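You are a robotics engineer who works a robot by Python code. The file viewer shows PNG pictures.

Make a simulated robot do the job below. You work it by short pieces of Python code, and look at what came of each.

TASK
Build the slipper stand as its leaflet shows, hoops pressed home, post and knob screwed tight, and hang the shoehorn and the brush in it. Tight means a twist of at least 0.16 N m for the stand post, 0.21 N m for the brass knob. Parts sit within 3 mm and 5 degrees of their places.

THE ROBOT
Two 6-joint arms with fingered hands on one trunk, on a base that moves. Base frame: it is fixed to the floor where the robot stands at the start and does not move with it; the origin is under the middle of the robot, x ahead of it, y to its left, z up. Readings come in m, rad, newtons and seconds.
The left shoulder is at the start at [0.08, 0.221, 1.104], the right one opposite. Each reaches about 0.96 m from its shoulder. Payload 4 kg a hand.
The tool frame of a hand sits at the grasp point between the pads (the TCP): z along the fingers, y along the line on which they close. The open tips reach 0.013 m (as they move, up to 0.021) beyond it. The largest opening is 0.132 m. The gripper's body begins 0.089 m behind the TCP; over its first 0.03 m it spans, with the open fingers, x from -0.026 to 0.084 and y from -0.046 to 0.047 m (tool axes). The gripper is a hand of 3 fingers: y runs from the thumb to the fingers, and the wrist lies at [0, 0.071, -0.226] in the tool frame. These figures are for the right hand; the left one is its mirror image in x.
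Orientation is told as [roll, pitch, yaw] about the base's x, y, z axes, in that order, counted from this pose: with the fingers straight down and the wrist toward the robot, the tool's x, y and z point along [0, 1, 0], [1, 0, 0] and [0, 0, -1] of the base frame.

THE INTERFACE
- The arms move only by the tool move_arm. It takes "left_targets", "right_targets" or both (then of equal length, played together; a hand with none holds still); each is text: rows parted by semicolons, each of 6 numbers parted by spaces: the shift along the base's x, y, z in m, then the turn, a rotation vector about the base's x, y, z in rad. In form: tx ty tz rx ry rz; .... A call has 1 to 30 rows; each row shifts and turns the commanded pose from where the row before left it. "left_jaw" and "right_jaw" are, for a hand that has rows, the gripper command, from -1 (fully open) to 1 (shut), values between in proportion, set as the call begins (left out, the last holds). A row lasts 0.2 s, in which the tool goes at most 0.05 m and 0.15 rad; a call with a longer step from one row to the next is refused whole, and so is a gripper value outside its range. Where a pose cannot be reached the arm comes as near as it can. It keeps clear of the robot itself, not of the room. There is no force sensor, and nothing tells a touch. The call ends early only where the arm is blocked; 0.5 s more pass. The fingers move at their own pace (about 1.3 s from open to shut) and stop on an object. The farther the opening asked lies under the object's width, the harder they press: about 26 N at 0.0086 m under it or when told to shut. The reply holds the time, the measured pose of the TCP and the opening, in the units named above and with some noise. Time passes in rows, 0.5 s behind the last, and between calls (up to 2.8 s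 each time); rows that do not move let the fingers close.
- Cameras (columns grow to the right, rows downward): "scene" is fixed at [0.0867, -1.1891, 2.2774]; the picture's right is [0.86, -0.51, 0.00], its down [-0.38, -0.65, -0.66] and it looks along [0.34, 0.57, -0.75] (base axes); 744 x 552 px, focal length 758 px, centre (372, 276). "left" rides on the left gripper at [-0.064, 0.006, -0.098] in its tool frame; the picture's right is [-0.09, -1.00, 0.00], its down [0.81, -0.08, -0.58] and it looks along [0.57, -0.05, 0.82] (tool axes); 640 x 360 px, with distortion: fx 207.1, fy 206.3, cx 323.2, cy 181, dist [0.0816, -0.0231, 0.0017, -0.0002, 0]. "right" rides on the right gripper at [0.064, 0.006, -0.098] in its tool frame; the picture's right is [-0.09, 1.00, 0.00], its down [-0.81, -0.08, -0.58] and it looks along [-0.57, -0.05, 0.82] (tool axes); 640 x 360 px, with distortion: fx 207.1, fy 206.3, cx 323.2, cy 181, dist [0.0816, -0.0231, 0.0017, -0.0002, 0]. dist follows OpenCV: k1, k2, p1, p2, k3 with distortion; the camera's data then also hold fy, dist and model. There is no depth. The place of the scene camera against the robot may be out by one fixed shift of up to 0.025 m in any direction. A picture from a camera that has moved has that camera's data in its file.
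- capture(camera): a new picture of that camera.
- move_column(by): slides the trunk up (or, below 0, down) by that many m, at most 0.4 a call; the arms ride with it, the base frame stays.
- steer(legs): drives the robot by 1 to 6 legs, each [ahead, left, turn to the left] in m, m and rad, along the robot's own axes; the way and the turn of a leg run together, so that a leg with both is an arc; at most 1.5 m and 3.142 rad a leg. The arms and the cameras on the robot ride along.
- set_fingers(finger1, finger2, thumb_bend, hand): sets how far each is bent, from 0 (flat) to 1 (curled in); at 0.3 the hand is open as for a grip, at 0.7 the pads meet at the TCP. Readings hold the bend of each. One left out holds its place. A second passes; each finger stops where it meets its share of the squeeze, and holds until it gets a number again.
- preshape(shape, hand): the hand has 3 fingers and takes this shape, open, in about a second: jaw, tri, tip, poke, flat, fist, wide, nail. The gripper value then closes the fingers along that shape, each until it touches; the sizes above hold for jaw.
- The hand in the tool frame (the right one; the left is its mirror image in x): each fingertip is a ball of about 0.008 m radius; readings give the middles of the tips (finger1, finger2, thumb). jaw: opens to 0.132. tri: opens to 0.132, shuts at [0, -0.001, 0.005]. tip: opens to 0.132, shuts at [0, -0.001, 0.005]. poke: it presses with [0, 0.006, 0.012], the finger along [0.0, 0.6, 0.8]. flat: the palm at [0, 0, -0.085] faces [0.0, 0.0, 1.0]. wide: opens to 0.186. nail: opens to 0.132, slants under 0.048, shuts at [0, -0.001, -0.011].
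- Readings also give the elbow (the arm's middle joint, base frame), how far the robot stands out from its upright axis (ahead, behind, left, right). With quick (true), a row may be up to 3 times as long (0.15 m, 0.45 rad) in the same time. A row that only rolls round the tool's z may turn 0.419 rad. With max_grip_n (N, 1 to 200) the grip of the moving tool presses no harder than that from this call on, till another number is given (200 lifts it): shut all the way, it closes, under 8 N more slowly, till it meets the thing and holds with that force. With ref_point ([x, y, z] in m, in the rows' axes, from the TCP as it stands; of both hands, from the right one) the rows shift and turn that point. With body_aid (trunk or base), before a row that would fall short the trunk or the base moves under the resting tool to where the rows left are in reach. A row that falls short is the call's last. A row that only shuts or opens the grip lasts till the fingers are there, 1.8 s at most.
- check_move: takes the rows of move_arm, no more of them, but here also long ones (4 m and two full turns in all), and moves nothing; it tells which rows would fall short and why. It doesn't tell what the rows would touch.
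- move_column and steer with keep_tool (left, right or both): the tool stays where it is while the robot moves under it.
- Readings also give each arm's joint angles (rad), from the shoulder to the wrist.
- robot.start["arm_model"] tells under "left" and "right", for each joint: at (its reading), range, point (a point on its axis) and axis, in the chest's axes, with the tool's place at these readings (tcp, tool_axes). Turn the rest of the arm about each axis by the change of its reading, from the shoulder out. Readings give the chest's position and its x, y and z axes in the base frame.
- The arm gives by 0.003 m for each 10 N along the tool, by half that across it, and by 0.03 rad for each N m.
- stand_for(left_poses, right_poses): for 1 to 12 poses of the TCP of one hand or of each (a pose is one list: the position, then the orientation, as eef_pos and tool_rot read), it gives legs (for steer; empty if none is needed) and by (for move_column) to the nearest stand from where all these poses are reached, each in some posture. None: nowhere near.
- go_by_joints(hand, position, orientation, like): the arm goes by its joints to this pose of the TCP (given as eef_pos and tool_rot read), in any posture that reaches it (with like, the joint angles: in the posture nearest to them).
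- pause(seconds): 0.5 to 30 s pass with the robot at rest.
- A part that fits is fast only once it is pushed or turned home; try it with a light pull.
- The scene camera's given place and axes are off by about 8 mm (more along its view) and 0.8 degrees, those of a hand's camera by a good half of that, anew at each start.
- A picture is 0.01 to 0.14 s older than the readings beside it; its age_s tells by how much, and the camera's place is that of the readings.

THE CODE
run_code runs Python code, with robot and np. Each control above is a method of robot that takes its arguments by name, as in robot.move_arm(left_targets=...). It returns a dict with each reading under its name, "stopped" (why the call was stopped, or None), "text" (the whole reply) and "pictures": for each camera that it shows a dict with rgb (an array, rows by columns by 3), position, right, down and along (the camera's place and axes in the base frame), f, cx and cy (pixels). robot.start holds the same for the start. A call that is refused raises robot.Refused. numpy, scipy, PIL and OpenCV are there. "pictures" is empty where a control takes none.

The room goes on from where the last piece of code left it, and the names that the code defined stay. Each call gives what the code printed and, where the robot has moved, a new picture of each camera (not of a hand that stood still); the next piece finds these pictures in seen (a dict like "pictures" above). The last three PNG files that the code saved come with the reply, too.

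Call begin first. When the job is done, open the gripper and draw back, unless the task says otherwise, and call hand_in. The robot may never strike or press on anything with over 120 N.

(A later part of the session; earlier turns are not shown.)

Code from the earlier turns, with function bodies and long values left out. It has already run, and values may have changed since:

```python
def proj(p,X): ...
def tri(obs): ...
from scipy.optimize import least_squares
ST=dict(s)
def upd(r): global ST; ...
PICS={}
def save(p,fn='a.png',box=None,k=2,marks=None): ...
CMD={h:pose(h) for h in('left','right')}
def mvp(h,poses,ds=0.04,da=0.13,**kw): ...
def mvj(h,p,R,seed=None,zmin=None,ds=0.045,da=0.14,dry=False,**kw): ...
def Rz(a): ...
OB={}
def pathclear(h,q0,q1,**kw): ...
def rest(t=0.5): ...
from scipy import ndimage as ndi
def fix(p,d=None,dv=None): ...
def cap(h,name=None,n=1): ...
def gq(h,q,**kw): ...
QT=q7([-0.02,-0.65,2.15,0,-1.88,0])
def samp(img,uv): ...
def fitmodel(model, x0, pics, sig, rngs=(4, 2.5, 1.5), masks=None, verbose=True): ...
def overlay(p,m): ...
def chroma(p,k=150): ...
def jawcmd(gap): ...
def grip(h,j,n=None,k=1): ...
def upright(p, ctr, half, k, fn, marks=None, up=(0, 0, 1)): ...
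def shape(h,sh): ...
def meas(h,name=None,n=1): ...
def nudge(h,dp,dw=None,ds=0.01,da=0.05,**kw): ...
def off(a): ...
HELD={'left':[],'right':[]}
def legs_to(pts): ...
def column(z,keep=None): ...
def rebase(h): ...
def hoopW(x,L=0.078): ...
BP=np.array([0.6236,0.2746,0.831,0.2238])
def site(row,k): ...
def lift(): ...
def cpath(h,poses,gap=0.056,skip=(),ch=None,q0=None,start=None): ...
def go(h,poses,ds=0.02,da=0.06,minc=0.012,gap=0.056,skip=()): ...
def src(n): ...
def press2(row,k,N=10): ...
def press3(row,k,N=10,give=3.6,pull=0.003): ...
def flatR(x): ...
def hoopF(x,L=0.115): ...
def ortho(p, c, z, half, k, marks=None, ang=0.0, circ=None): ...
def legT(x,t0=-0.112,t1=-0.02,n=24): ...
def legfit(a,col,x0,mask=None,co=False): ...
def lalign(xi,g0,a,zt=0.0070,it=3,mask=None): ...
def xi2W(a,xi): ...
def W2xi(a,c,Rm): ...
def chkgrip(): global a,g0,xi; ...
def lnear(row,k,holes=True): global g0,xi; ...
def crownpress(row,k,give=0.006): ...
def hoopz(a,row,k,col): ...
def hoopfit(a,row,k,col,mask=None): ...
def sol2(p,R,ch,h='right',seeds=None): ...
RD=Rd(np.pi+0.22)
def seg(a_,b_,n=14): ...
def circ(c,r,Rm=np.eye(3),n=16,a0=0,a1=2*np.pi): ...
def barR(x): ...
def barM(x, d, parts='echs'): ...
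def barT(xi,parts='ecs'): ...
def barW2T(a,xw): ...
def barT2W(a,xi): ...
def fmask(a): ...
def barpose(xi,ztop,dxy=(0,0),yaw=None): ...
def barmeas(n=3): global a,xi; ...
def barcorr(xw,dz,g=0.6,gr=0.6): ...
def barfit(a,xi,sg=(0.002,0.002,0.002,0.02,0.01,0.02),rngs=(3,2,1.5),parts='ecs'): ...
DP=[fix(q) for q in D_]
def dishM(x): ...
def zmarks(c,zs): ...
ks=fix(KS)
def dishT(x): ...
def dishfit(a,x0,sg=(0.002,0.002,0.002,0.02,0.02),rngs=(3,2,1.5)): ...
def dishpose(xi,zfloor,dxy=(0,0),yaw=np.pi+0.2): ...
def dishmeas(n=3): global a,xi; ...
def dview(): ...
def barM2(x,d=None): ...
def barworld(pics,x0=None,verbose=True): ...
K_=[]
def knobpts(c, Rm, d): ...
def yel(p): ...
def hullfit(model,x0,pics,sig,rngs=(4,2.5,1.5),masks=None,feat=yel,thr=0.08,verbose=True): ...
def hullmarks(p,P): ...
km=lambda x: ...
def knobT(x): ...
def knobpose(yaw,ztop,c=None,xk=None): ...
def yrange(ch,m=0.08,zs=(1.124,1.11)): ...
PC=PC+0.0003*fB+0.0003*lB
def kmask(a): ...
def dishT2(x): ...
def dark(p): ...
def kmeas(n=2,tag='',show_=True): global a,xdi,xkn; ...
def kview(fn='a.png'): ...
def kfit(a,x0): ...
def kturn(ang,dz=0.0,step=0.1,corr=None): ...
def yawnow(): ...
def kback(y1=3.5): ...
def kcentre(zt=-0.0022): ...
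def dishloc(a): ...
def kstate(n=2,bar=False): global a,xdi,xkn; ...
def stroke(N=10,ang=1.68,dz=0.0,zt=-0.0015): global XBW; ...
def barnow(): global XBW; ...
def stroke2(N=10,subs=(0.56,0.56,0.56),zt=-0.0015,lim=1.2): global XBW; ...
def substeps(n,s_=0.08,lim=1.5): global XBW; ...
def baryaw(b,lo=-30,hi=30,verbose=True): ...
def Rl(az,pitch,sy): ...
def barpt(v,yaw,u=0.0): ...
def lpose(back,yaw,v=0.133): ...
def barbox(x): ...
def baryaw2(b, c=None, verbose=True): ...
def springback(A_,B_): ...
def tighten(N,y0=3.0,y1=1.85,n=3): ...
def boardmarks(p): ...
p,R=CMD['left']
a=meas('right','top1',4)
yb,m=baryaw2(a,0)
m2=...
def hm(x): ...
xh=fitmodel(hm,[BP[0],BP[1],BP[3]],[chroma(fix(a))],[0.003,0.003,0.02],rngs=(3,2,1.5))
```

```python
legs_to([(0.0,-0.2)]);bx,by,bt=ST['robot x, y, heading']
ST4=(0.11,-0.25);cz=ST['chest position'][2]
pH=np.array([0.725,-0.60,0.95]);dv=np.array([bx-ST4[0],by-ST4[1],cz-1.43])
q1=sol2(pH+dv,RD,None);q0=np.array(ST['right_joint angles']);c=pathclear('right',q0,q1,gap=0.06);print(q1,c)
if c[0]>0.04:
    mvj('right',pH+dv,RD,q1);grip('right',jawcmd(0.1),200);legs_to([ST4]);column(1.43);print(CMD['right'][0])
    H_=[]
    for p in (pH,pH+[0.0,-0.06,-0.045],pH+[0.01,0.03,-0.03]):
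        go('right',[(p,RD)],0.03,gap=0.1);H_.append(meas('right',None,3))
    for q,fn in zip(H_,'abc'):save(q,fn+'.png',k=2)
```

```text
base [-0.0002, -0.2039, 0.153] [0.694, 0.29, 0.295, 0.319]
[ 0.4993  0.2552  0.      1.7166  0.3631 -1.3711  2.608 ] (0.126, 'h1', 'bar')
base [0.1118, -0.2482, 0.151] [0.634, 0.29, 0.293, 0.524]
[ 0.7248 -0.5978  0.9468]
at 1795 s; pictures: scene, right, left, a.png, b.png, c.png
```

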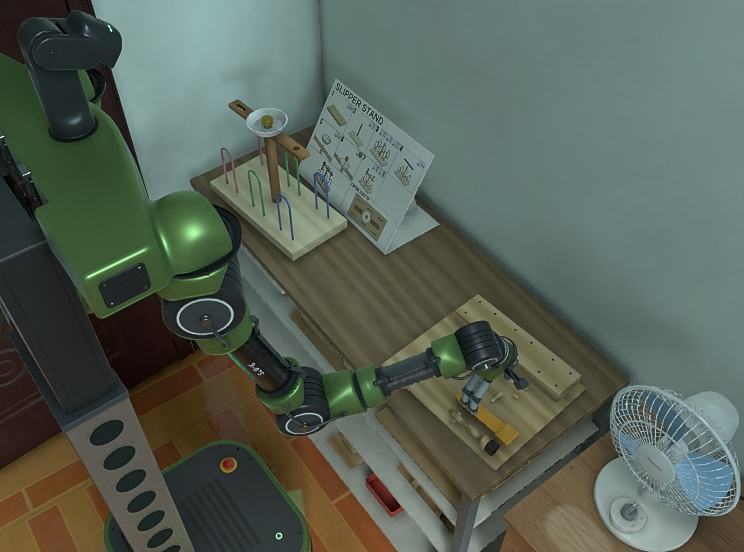

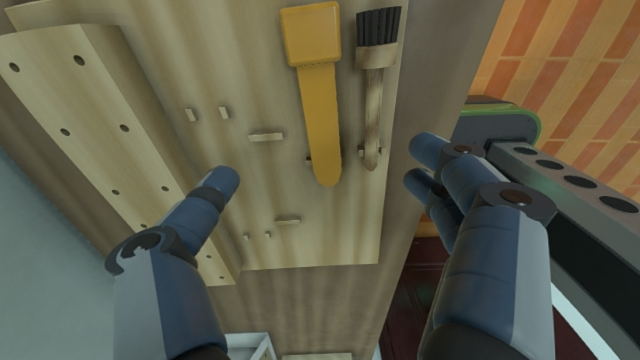

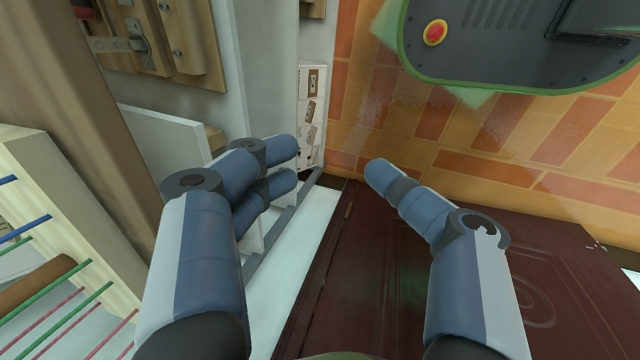

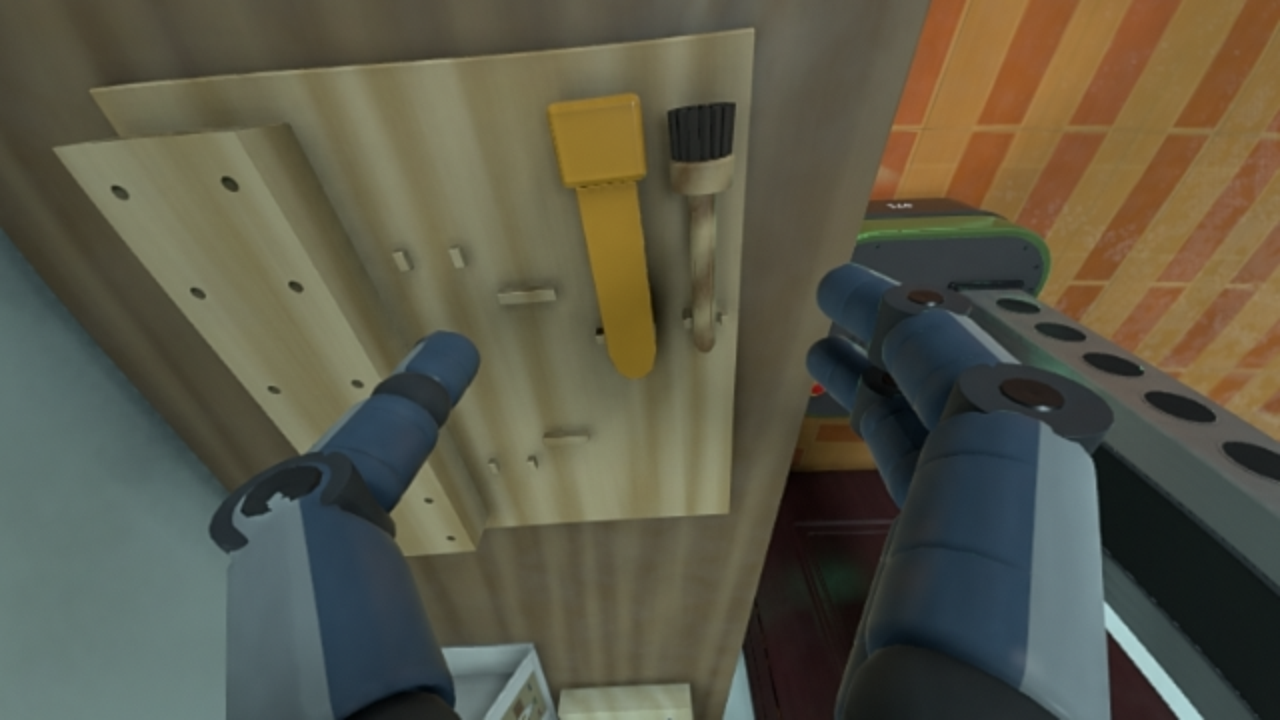

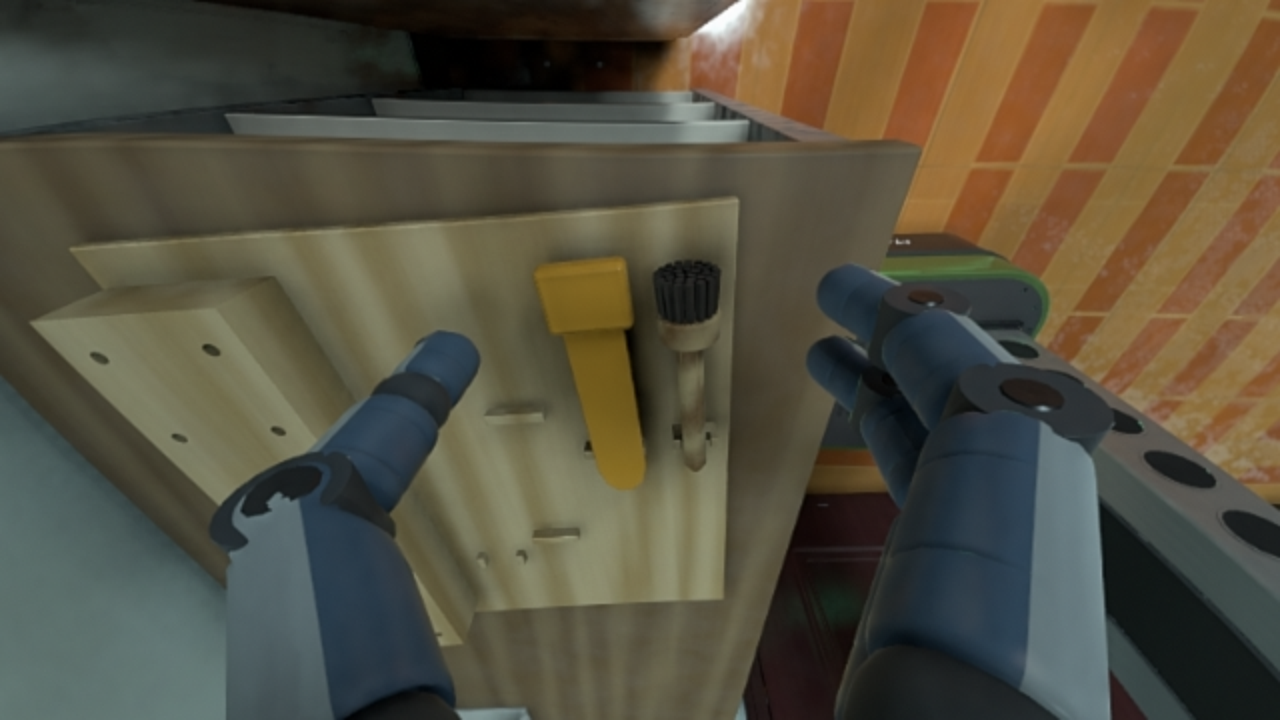

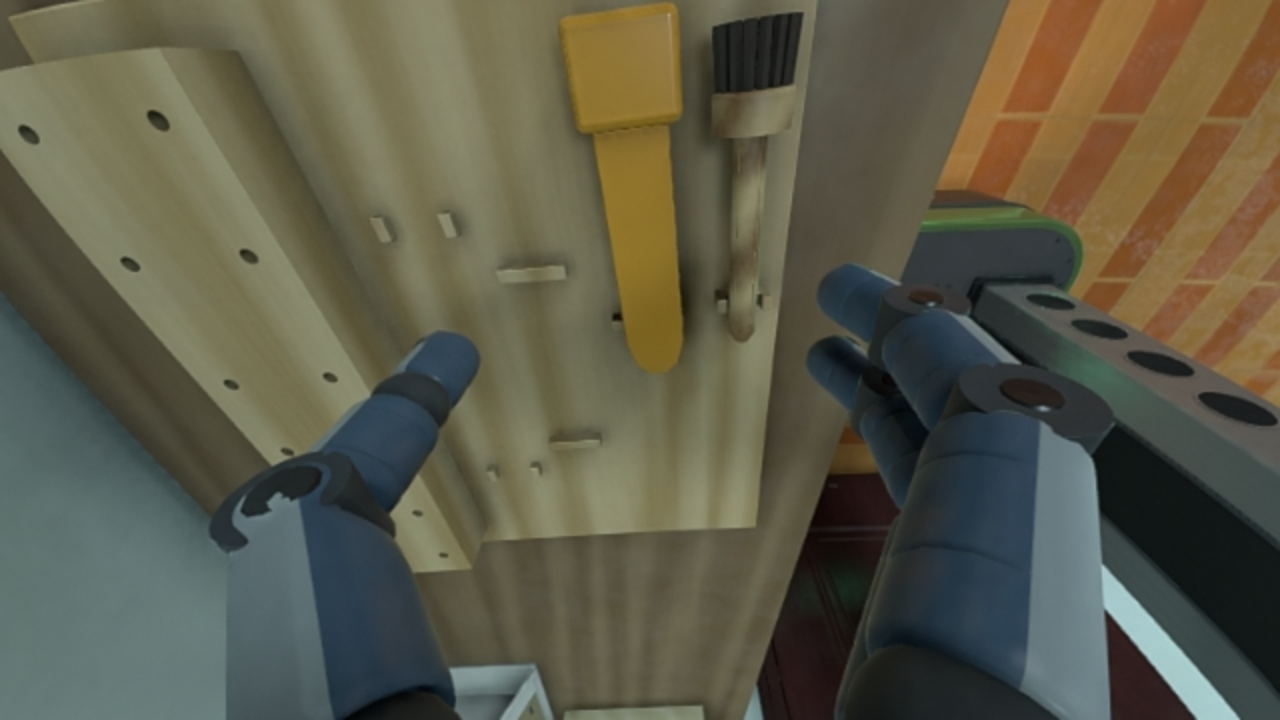

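```python
HPc=[fix(q) for q in H_];TT=lambda X:(Rz(0.22).T@(X-[0.75,-0.6,0])*1000).round(1)
def T3(*uv):
    X,r=tri([(p,(u+0.5)/2-0.5,(v+0.5)/2-0.5) for p,w in zip(HPc,uv) if w is not None for u,v in [w]]);return X,r
for n_,uv in {'tip':[(634,378),(626,490),(657,373)],'hl':[(565,186),(551,333),(579,132)],'hr':[(644,179),(631,328),(681,120)],'btip':[(704,350),(696,468),(741,339)]}.items():
    X,r=T3(*uv);print(n_,X.round(4),TT(X),r)
c0=np.array([0.735,-0.58,0])
ims=[ortho(HPc[2],c0,0.821,(0.06,0.1),4.5,ang=0.22-np.pi/2),ortho(HPc[0],c0,0.821,(0.06,0.1),4.5,ang=0.22-np.pi/2)]
save(np.hstack(ims),'a.png',k=1)
save(np.hstack([upright(HPc[1],np.array([0.735,-0.635,0.82]),(0.06,0.04),8,None)]),'b.png',k=1)
save(upright(fix(PICS['gf3']),np.array([0.75,-0.62,0.82]),(0.05,0.035),9,None),'c.png',k=1)
```

```text
tip [ 0.7166 -0.4962  0.824 ] [-10.  108.5 824. ] [0.001, 0.0009, 0.0001]
hl [ 0.7661 -0.6139  0.8233] [ 12.7 -17.1 823.3] [0.0002, 0.0001, 0.0001]
hr [ 0.7261 -0.6235  0.8259] [-28.4 -17.7 825.9] [0.0005, 0.0002, 0.0006]
btip [ 0.6746 -0.5268  0.8266] [-57.6  87.8 826.6] [0.0007, 0.0007, 0.0003]
at 1795 s; pictures: a.png, b.png, c.png
```

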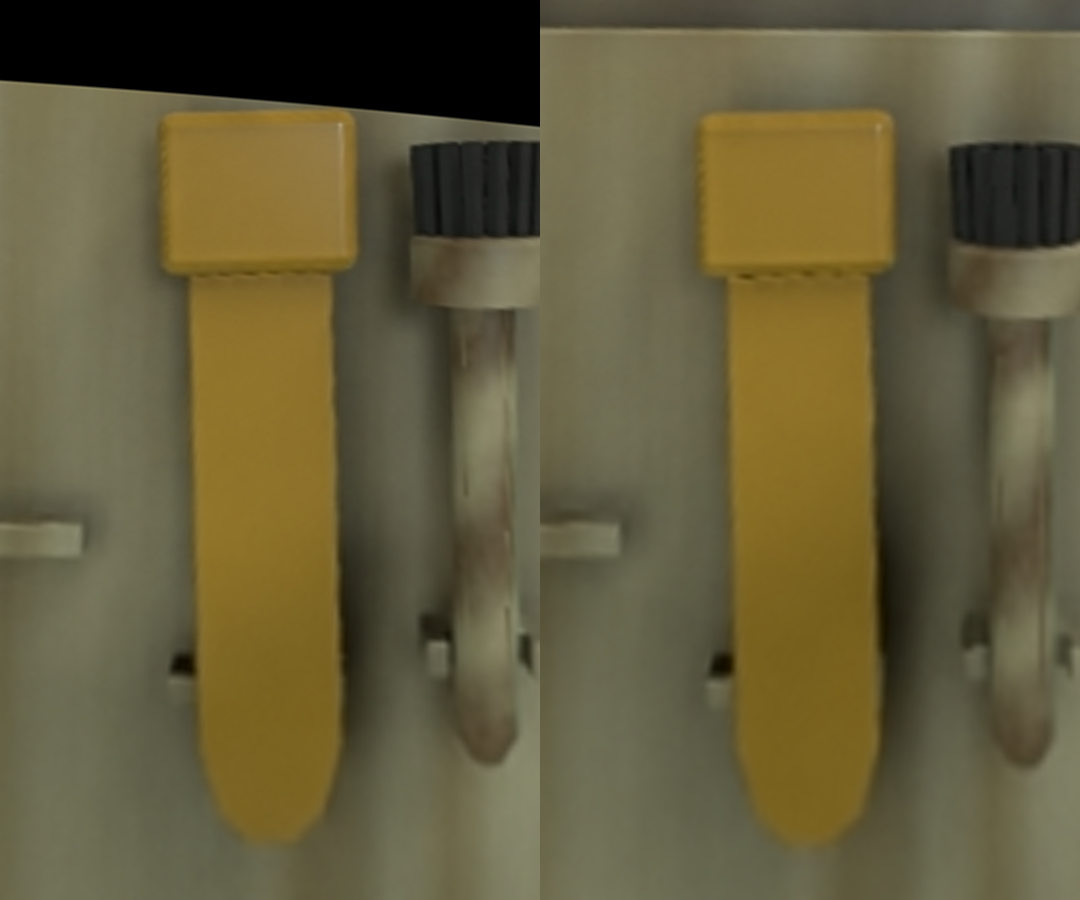

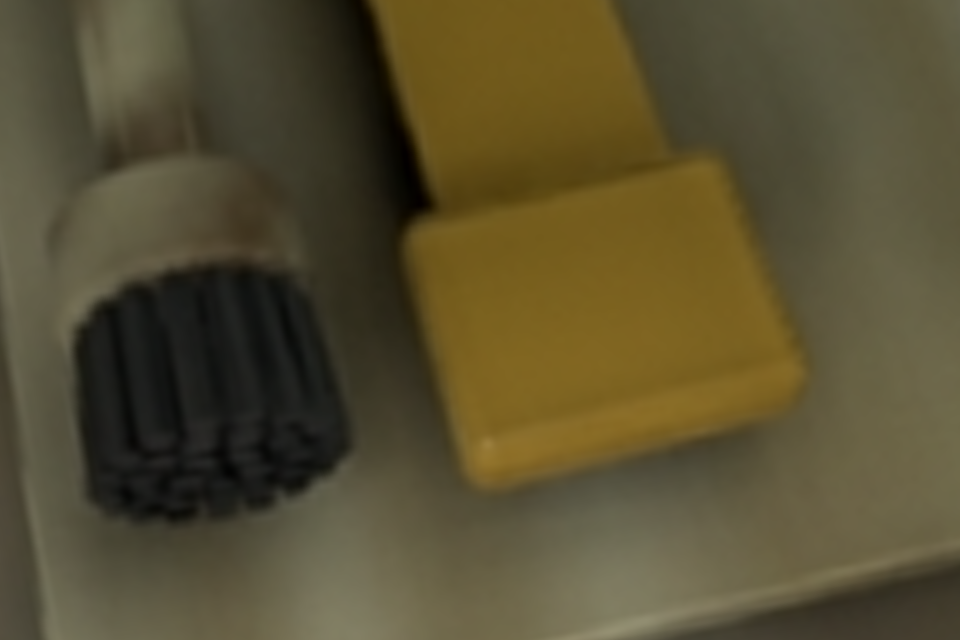

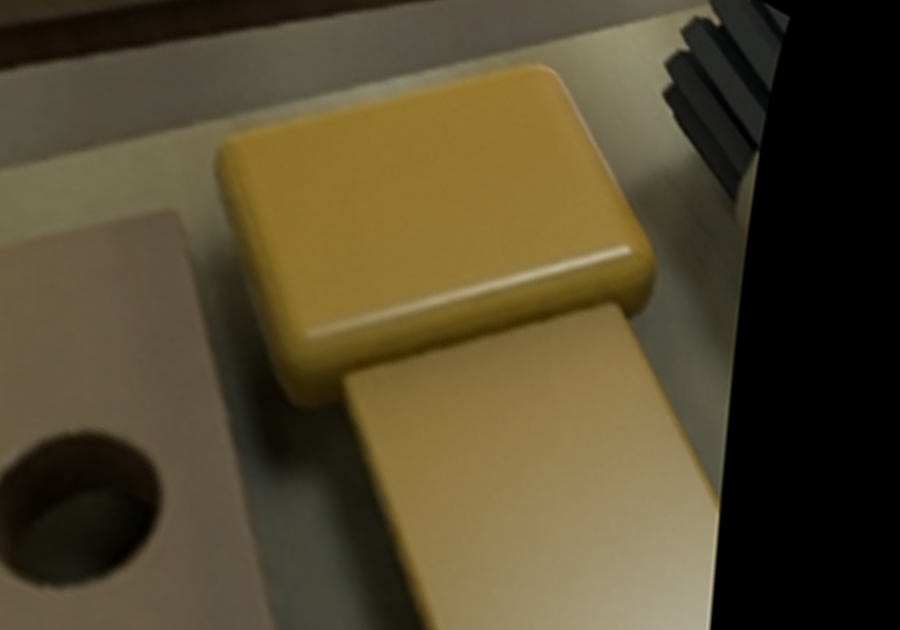

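```python
TW=lambda u,v,z:np.array([0.75,-0.6,z])+Rz(0.22)@np.array([u,v,0])
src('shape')
upd(robot.preshape(shape='poke',hand='right'));rest();print(ST['right_fingertips'],ST['right_bend'])
T=np.mean([np.array((rest(),ST['right_fingertips'])[1]) for i in range(3)],0);print(T)
ip=int(T[:,2].argmax());TP=T[ip]
p=TW(-0.0585,-0.060,0.86)-RD@TP;print(cpath('right',[(p,RD),(p-[0,0,0.036],RD),(TW(-0.0585,-0.012,0.824)-RD@TP,RD)],0.0,('tray',)))
go('right',[(p+[0,0,0.03],RD),(p,RD)],0.02,gap=0.0,skip=('tray',));a=meas('right',None,2)
save(a,k=2,marks=proj(fix(a),np.array([TW(-0.0585,-0.060,0.824),TW(-0.058,-0.0454,0.823),a['tp']+a['tR']@TP])))
```

```text
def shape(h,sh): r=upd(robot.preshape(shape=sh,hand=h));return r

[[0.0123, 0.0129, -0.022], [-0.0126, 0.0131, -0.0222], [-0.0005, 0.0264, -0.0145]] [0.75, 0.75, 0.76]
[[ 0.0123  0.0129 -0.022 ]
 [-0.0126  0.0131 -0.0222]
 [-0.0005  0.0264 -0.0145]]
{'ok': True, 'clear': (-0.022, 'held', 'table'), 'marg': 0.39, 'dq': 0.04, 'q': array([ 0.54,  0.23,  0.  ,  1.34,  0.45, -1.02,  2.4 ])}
at 1802 s; pictures: scene, right, a.png
```

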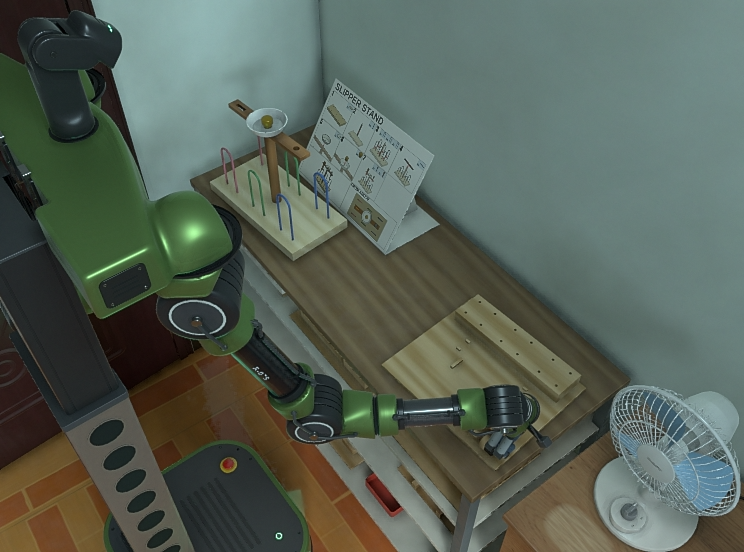

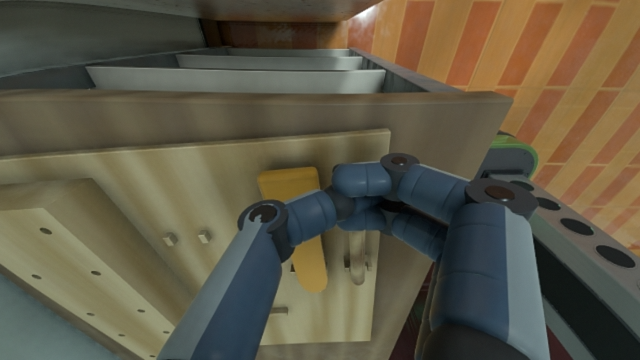

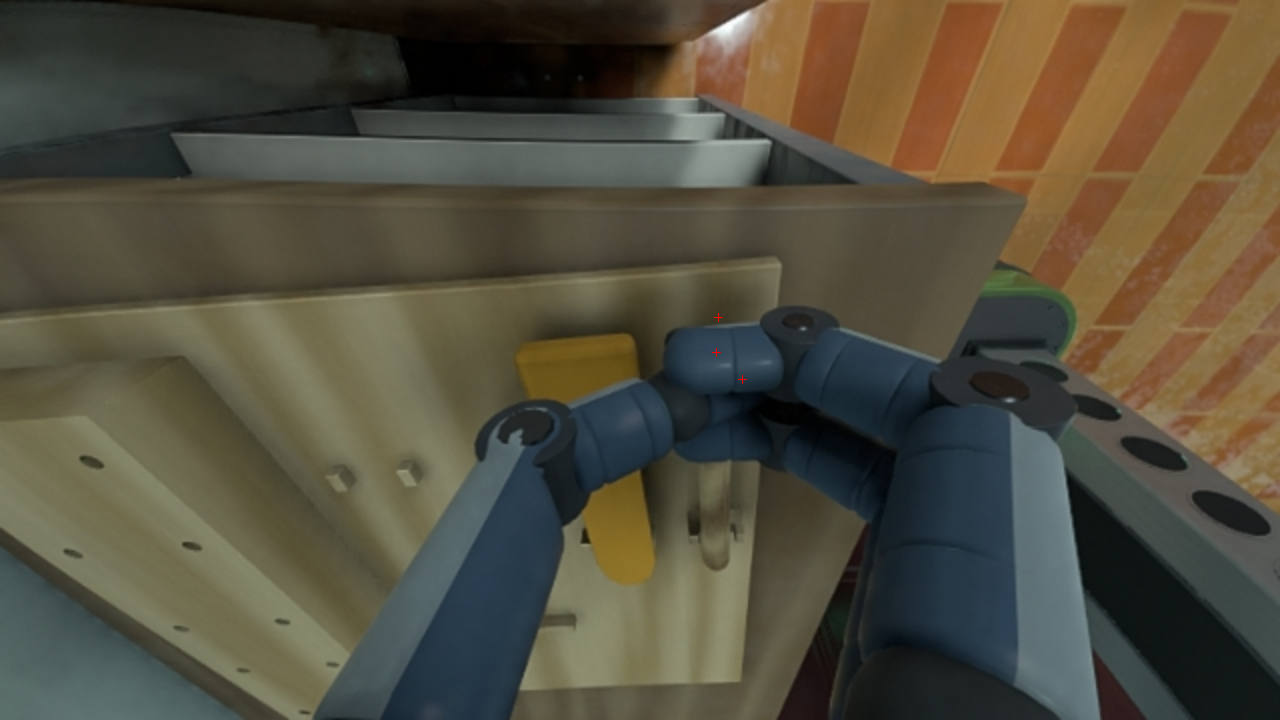

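```python
HELD['right']=[]
nudge('right',[0,0,0.05],ds=0.015);shape('right','jaw');grip('right',jawcmd(0.095),200)
T=np.mean([np.array((rest(),ST['right_fingertips'])[1]) for i in range(3)],0);print(T);TP=T[1]
rebase('right');p=TW(-0.0585,-0.060,0.85)-RD@TP
go('right',[(p+[0,0,0.02],RD),(p,RD)],0.02,gap=0.095,skip=('tray',));a=meas('right',None,2)
print([TT(a['mp']+a['mR']@t) for t in T])
save(a,k=2,marks=proj(fix(a),np.array([TW(-0.0585,-0.060,0.824),TW(-0.058,-0.0454,0.823),TW(0.053,-0.072,0.816),TW(0.053,-0.02,0.816)])))
```

```text
[[ 0.0114  0.0555  0.0054]
 [-0.0117  0.0555  0.0047]
 [-0.0006 -0.056   0.0038]]
[array([-57.9, -82.6, 849.7]), array([-58.1, -59.5, 850.3]), array([ 53.5, -70. , 851.1])]
at 1809 s; pictures: scene, right, a.png
```

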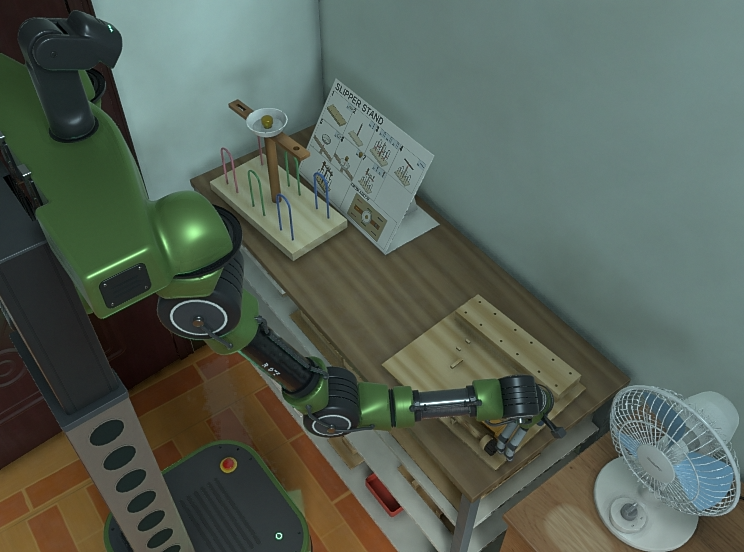

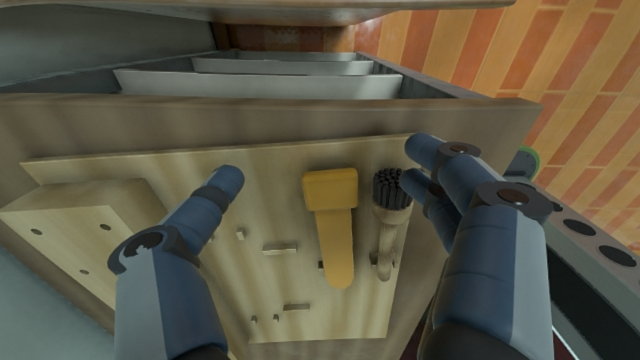

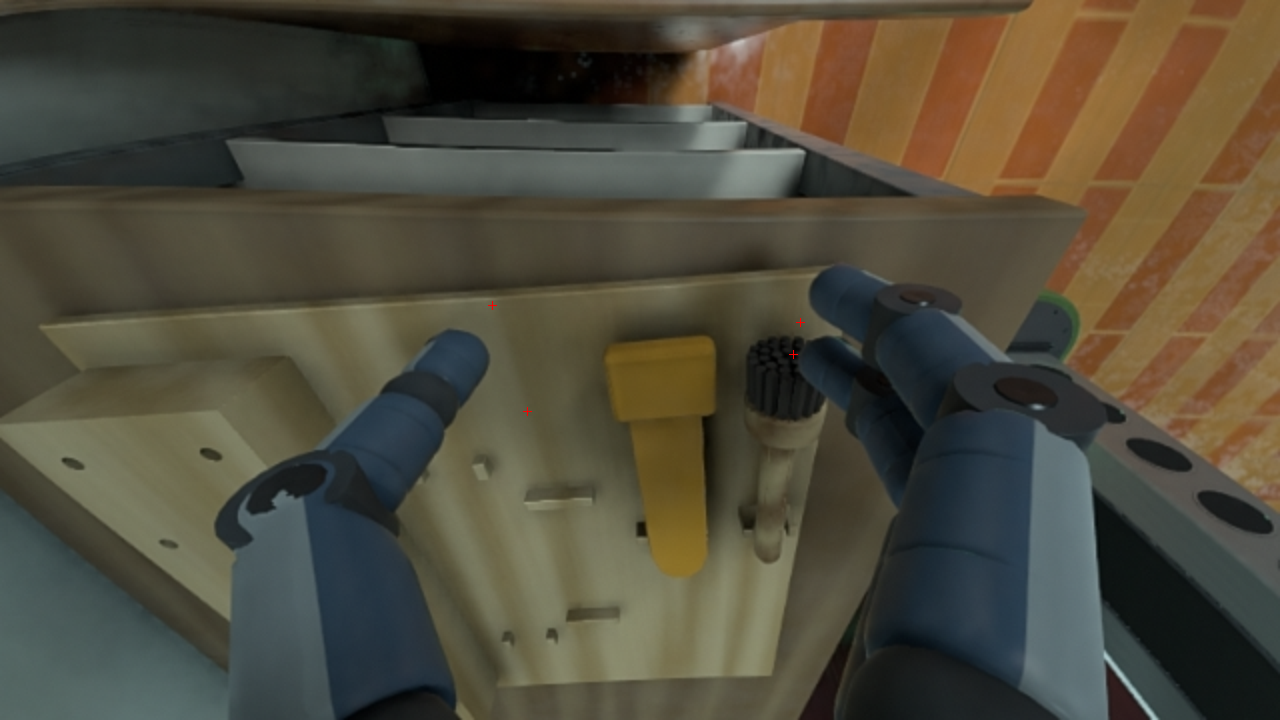

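```python
for v in(-0.060,-0.040):
    mvp('right',[(TW(-0.057,v,0.8235)-RD@TP,RD)],0.004)
a=meas('right',None,2);print(TT(a['mp']+a['mR']@TP),off(a));save(a,k=2)
```

```text
[-56.1 -41.2 824.5] (array([ 1.2, -0.6,  0.9]), array([-4.8,  1.5,  5.2]))
at 1812 s; pictures: scene, right, a.png
```

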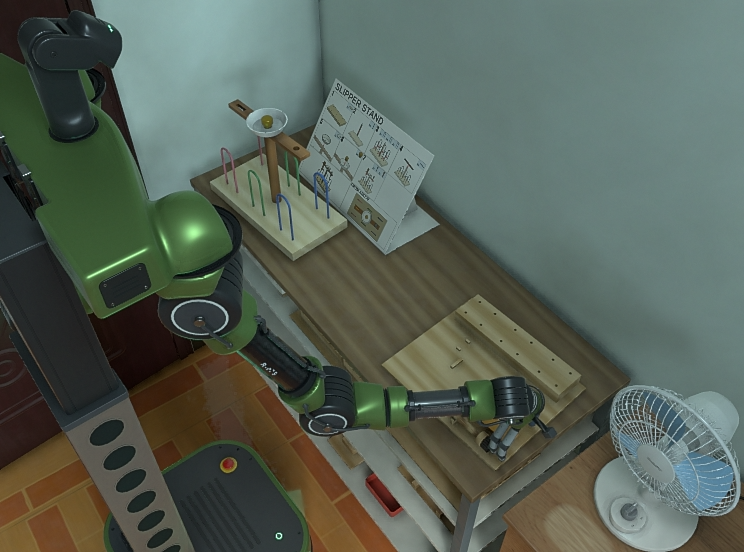

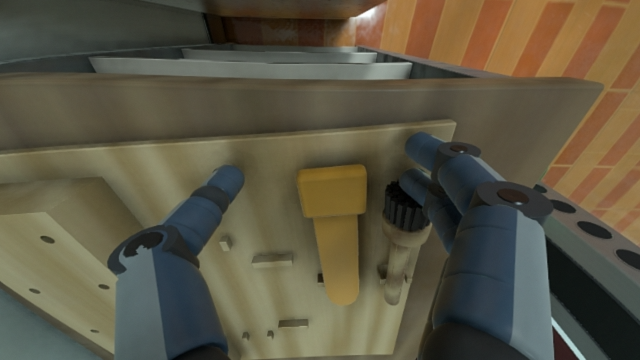

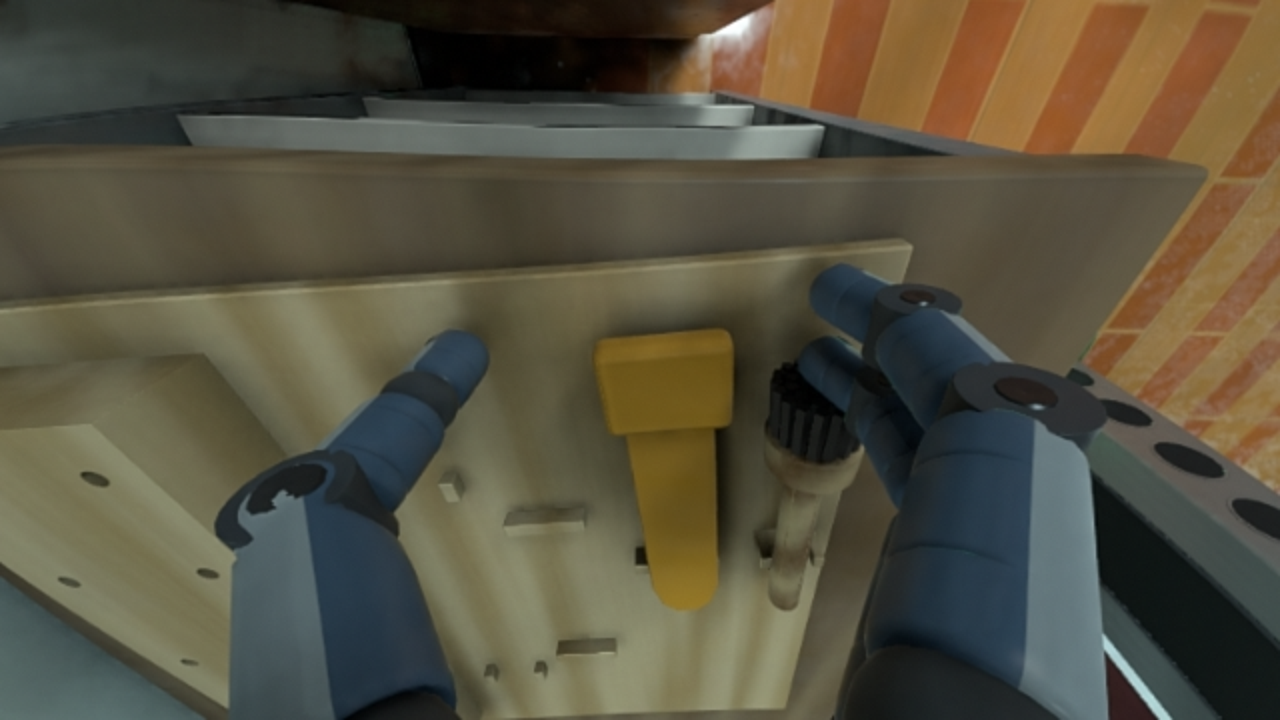

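```python
mvp('right',[(TW(-0.057,-0.010,0.8235)-RD@TP,RD)],0.004)
mvp('right',[(TW(-0.057,-0.016,0.8245)-RD@TP,RD),(TW(-0.057,-0.016,0.86)-RD@TP,RD)],0.008)
grip('right',jawcmd(0.056));rebase('right');H2=[]
for p in(TW(-0.008,0.005,0.885),TW(-0.008,-0.034,0.852)):
    mvp('right',[(p,RD)],0.015);H2.append(meas('right',None,3))
save(H2[0],'a.png',k=2);save(H2[1],'b.png',k=2)
```

```text
at 1822 s; pictures: scene, right, a.png, b.png
```

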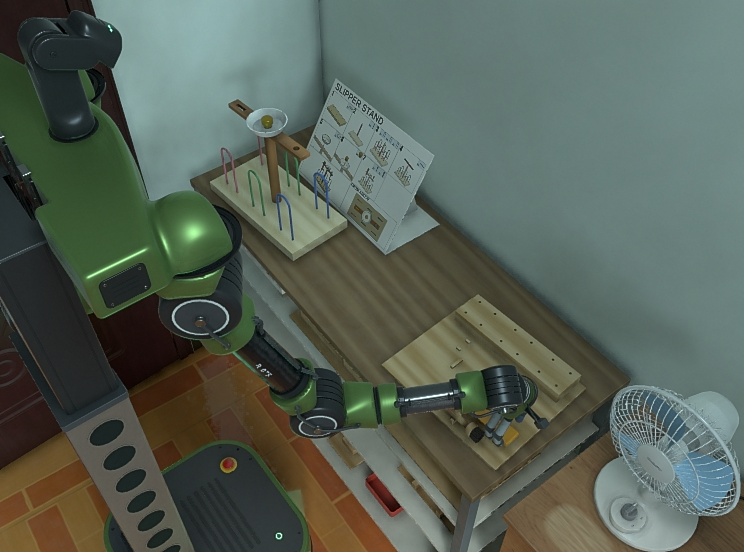

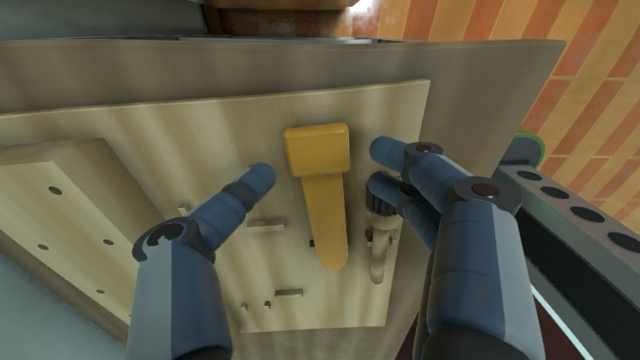

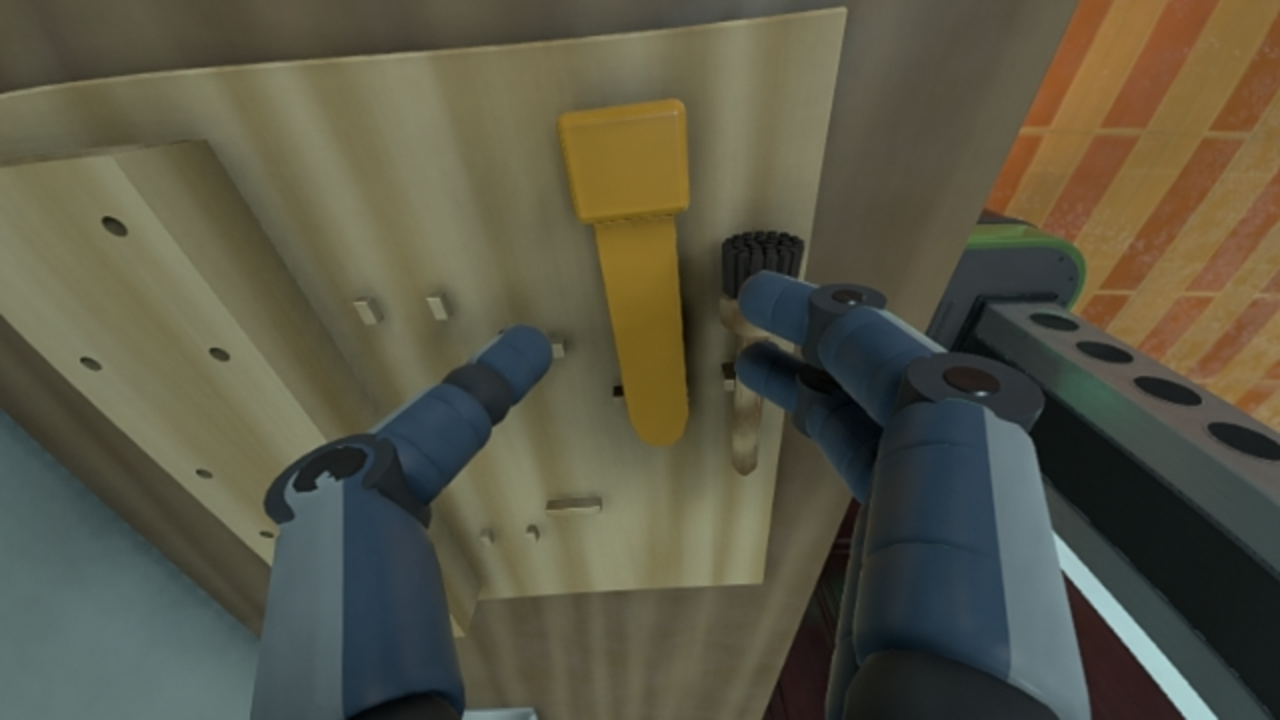

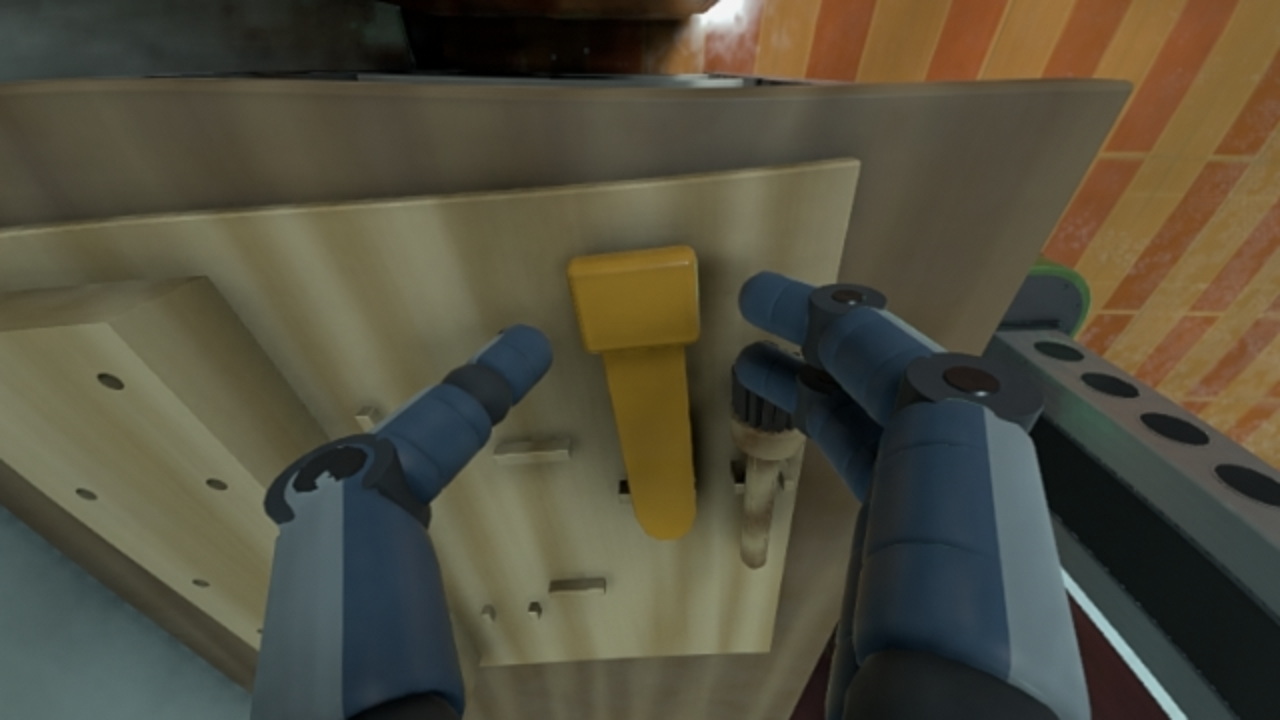

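```python
from scipy.spatial import ConvexHull
_sp=np.array([[np.cos(a_)*np.cos(b_),np.sin(a_)*np.cos(b_),np.sin(b_)] for a_ in np.linspace(0,np.pi/2,5) for b_ in np.linspace(0,np.pi/2,5)])
def rbox(c,h,r): return np.vstack([np.array(c)+s_*(np.array(h)-r+r*_sp) for s_ in np.array(np.meshgrid([1,-1],[1,-1],[1,-1])).reshape(3,-1).T])
def hornparts(d):
    # frame: origin at the middle of the head's underside; x thickness, y width, z toward the head. d: head w,t,h, fillet, blade w,t,len
    hd=rbox([0,0,d[2]/2],[d[1]/2,d[0]/2,d[2]/2],d[3]);w,t,L=d[4]/2,d[5]/2,d[6]
    pr=[(w,0),(w,-(L-0.022)),(w*0.8,-(L-0.008)),(w*0.35,-L)]
    return [hd,np.array([[sx*t,sy*y_,z_] for sx in(1,-1) for sy in(1,-1) for y_,z_ in pr])]
def rb(p): a_=np.asarray(p['rgb'],float);return ndi.gaussian_filter(a_[...,0]-a_[...,2],0.5)
def solidfit(model,x0,pics,sig,feat=rb,thr=8,rngs=(4,2.5,1.5),masks=None,step=3,verbose=True,pol=True):
    x=np.array(x0,float);x0=x.copy();sig=np.array(sig,float);F=[feat(p) for p in pics];S=None
    for rng in rngs:
        parts=model(x);P=np.vstack(parts);offs=np.cumsum([0]+[len(q) for q in parts]);E=[];S=[]
        for k_,(p,Fi) in enumerate(zip(pics,F)):
            uv=proj(p,P);V=P-p['position'];dep=V@p['along'];nn=np.c_[V@p['right'],V@p['down']]/dep[:,None]
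            hs=[ConvexHull(nn[offs[i]:offs[i+1]]) for i in range(len(parts))];I,J,Tt_=[],[],[]
            for i,h in enumerate(hs):
                vs=h.vertices+offs[i];acc=0
                for a_,b_ in zip(vs,np.roll(vs,-1)):
                    L=np.linalg.norm(uv[a_]-uv[b_]);ts=np.arange(acc,L,step);acc=(acc-L)%step
                    I+=[a_]*len(ts);J+=[b_]*len(ts);Tt_+=list(ts/max(L,1e-9))
            I,J,Tt_=np.array(I),np.array(J),np.array(Tt_);X=P[I]+Tt_[:,None]*(P[J]-P[I]);u=proj(p,X)
            t=proj(p,X+(P[J]-P[I])*0.01)-u;t/=np.linalg.norm(t,axis=1,keepdims=True)+1e-12;n=np.c_[t[:,1],-t[:,0]]
            W=X-p['position'];xn=np.c_[W@p['right'],W@p['down']]/(W@p['along'])[:,None];own=np.searchsorted(offs,I,side='right')-1;ok=np.ones(len(X),bool)
            for i,h in enumerate(hs): ok&=(own==i)|((xn@h.equations[:,:2].T+h.equations[:,2]).max(1)>2.5/207)
            ok&=(u[:,0]>5)&(u[:,0]<634)&(u[:,1]>5)&(u[:,1]<354)
            if masks and masks[k_] is not None: ok&=masks[k_][np.clip(u[:,1].astype(int),0,359),np.clip(u[:,0].astype(int),0,639)]==0
            o=np.arange(-rng,rng+0.01,0.2);e=[]
            for i in np.nonzero(ok)[0]:
                pts=lambda s_:u[i]+(o[:,None]+s_)*n[i]
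                if Fi.ndim==2: g=ndi.map_coordinates(Fi,pts(-0.6)[:,::-1].T,order=1)-ndi.map_coordinates(Fi,pts(0.6)[:,::-1].T,order=1)
                else: g=np.linalg.norm(samp(Fi,pts(-0.6))-samp(Fi,pts(0.6)),axis=-1)
                m=g.argmax()
                if m in(0,len(o)-1) or g[m]<thr:continue
                w=np.clip(g-0.7*g[m],0,None)*(np.abs(o-o[m])<1.3);e.append((i,u[i]@n[i]+(w@o)/w.sum()))
            ii=np.array([i for i,_ in e],int);E.append((I[ii],J[ii],Tt_[ii],n[ii],np.array([v for _,v in e])));S.append(u[ok])
        def rs(x):
            P=np.vstack(model(x));o=[((proj(p,P[I]+T_[:,None]*(P[J]-P[I]))*n).sum(1)-v)/0.3 for p,(I,J,T_,n,v) in zip(pics,E) if len(I)]
            return np.concatenate(o+[(x-x0)/sig])
        ff=least_squares(rs,x,x_scale=sig,loss='cauchy');x=ff.x
    if verbose:print('n',[len(e[0]) for e in E],'of',[len(s_) for s_ in S],'med',round(np.median(np.abs(ff.fun))*0.3,2))
    solidfit.marks=S;solidfit.frac=[len(e[0])/max(1,len(s_)) for e,s_ in zip(E,S)];return x
def place(parts,c,Rm): return [np.array(c)+q@Rm.T for q in parts]
hm_=lambda x:place(hornparts(x[6:]),x[:3],flatR(x))
hp=HPc+[fix(q) for q in H2]+[fix(PICS['gf3']),fix(PICS['gf2']),fix(PICS['gf4'])]
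x0=np.r_[TW(-0.0075,-0.0165,0.8205),0.22-np.pi/2+0.02,0,0,0.043,0.013,0.036,0.003,0.031,0.004,0.127]
XH=solidfit(hm_,x0,hp,[0.002,0.002,0.002,0.03,0.02,0.02,0.002,0.003,0.002,0.001,0.002,0.002,0.003],masks=[fmask(q) for q in hp]);print(XH,TT(XH[:3]));HD=XH[6:].copy()
save(hp[4],'a.png',k=4,box=(230,100,420,300),marks=solidfit.marks[4]);save(hp[5],'b.png',k=4,box=(40,0,340,160),marks=solidfit.marks[5])
```

```text
n [113, 97, 131, 141, 111, 70, 51, 71] of [113, 97, 139, 141, 125, 132, 141, 127] med 0.37
[ 0.7463 -0.6177  0.8189 -1.3312 -0.0237  0.0112  0.0432  0.0104  0.0352  0.0034  0.0313  0.0092  0.128 ] [ -7.5 -16.5 818.9]
at 1822 s; pictures: a.png, b.png
```

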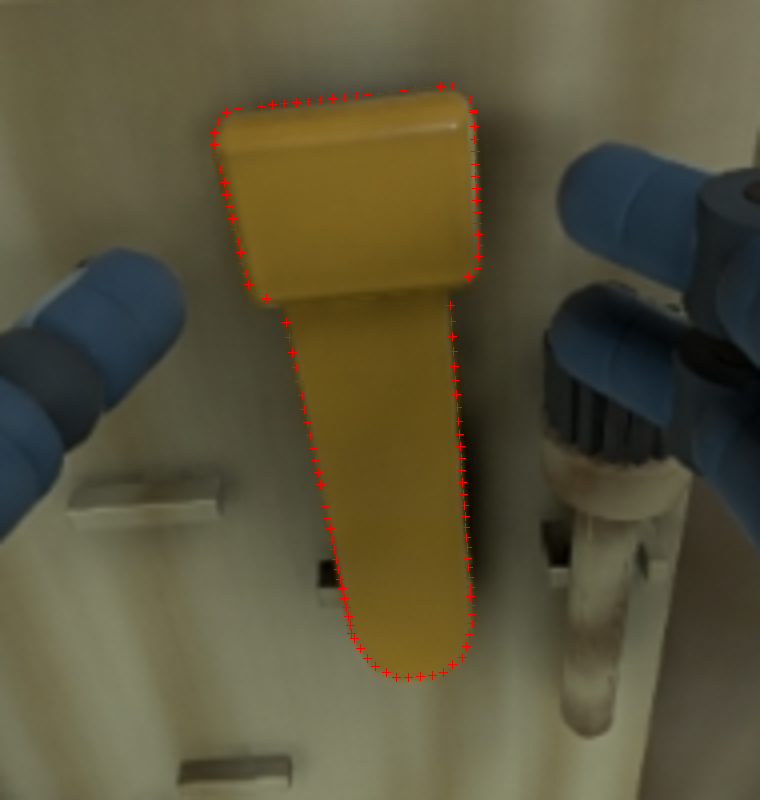

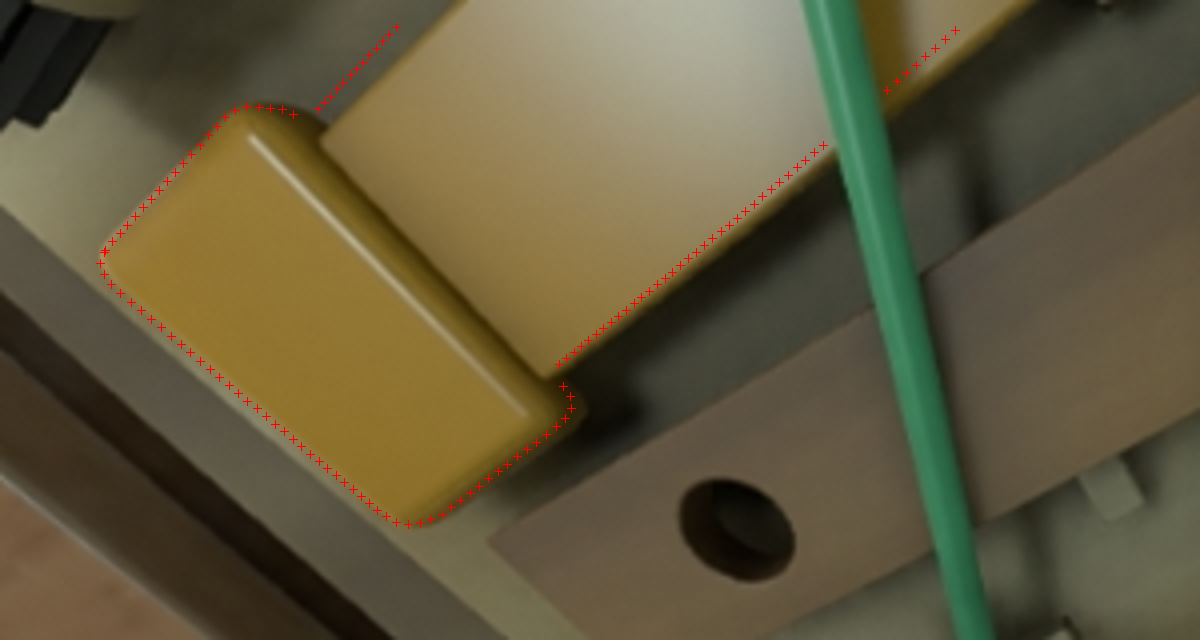

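```python
hp=HPc+[fix(q) for q in H2]+[ks,fix(K_[1]),DP[0]]
x0=np.r_[TW(-0.0075,-0.0165,0.819),0.22-np.pi/2+0.02,0,0,0.043,0.012,0.036,0.003,0.031,0.004,0.127]
XH=solidfit(hm_,x0,hp,[0.002,0.002,0.002,0.03,0.02,0.01,0.002,0.002,0.002,0.0005,0.002,0.0007,0.003],masks=[fmask(q) for q in hp]);print(XH,TT(XH[:3]));HD=XH[6:].copy()
save(hp[5],'a.png',k=4,box=(20,0,330,160),marks=solidfit.marks[5])
g3=fix(PICS['gf3']);xg=solidfit(lambda x:hm_(np.r_[x[:6],HD[0],x[6],*HD[2:5],x[7],HD[6]]),np.r_[XH[:6],HD[1],HD[5]],[g3,fix(PICS['gf2'])],[0.003,0.003,0.001,0.03,0.005,0.005,0.003,0.002],feat=lambda p:np.asarray(chroma(p)['rgb']),thr=6);print(xg,TT(xg[:3]))
save(g3,'b.png',k=4,box=(40,0,340,160),marks=solidfit.marks[0])
```

```text
n [113, 96, 125, 140, 104, 139, 98, 50] of [113, 97, 140, 142, 126, 368, 353, 55] med 0.28
[ 0.7464 -0.6182  0.8187 -1.3299 -0.0016 -0.0834  0.043   0.0133  0.0346  0.0034  0.0314  0.0053  0.1271] [ -7.5 -16.9 818.7]
n [132, 115] of [142, 155] med 0.32
[ 0.7471 -0.6162  0.8212 -1.3509  0.0155  0.0107  0.0106  0.0018] [ -6.3 -15.1 821.2]
at 1822 s; pictures: a.png, b.png
```

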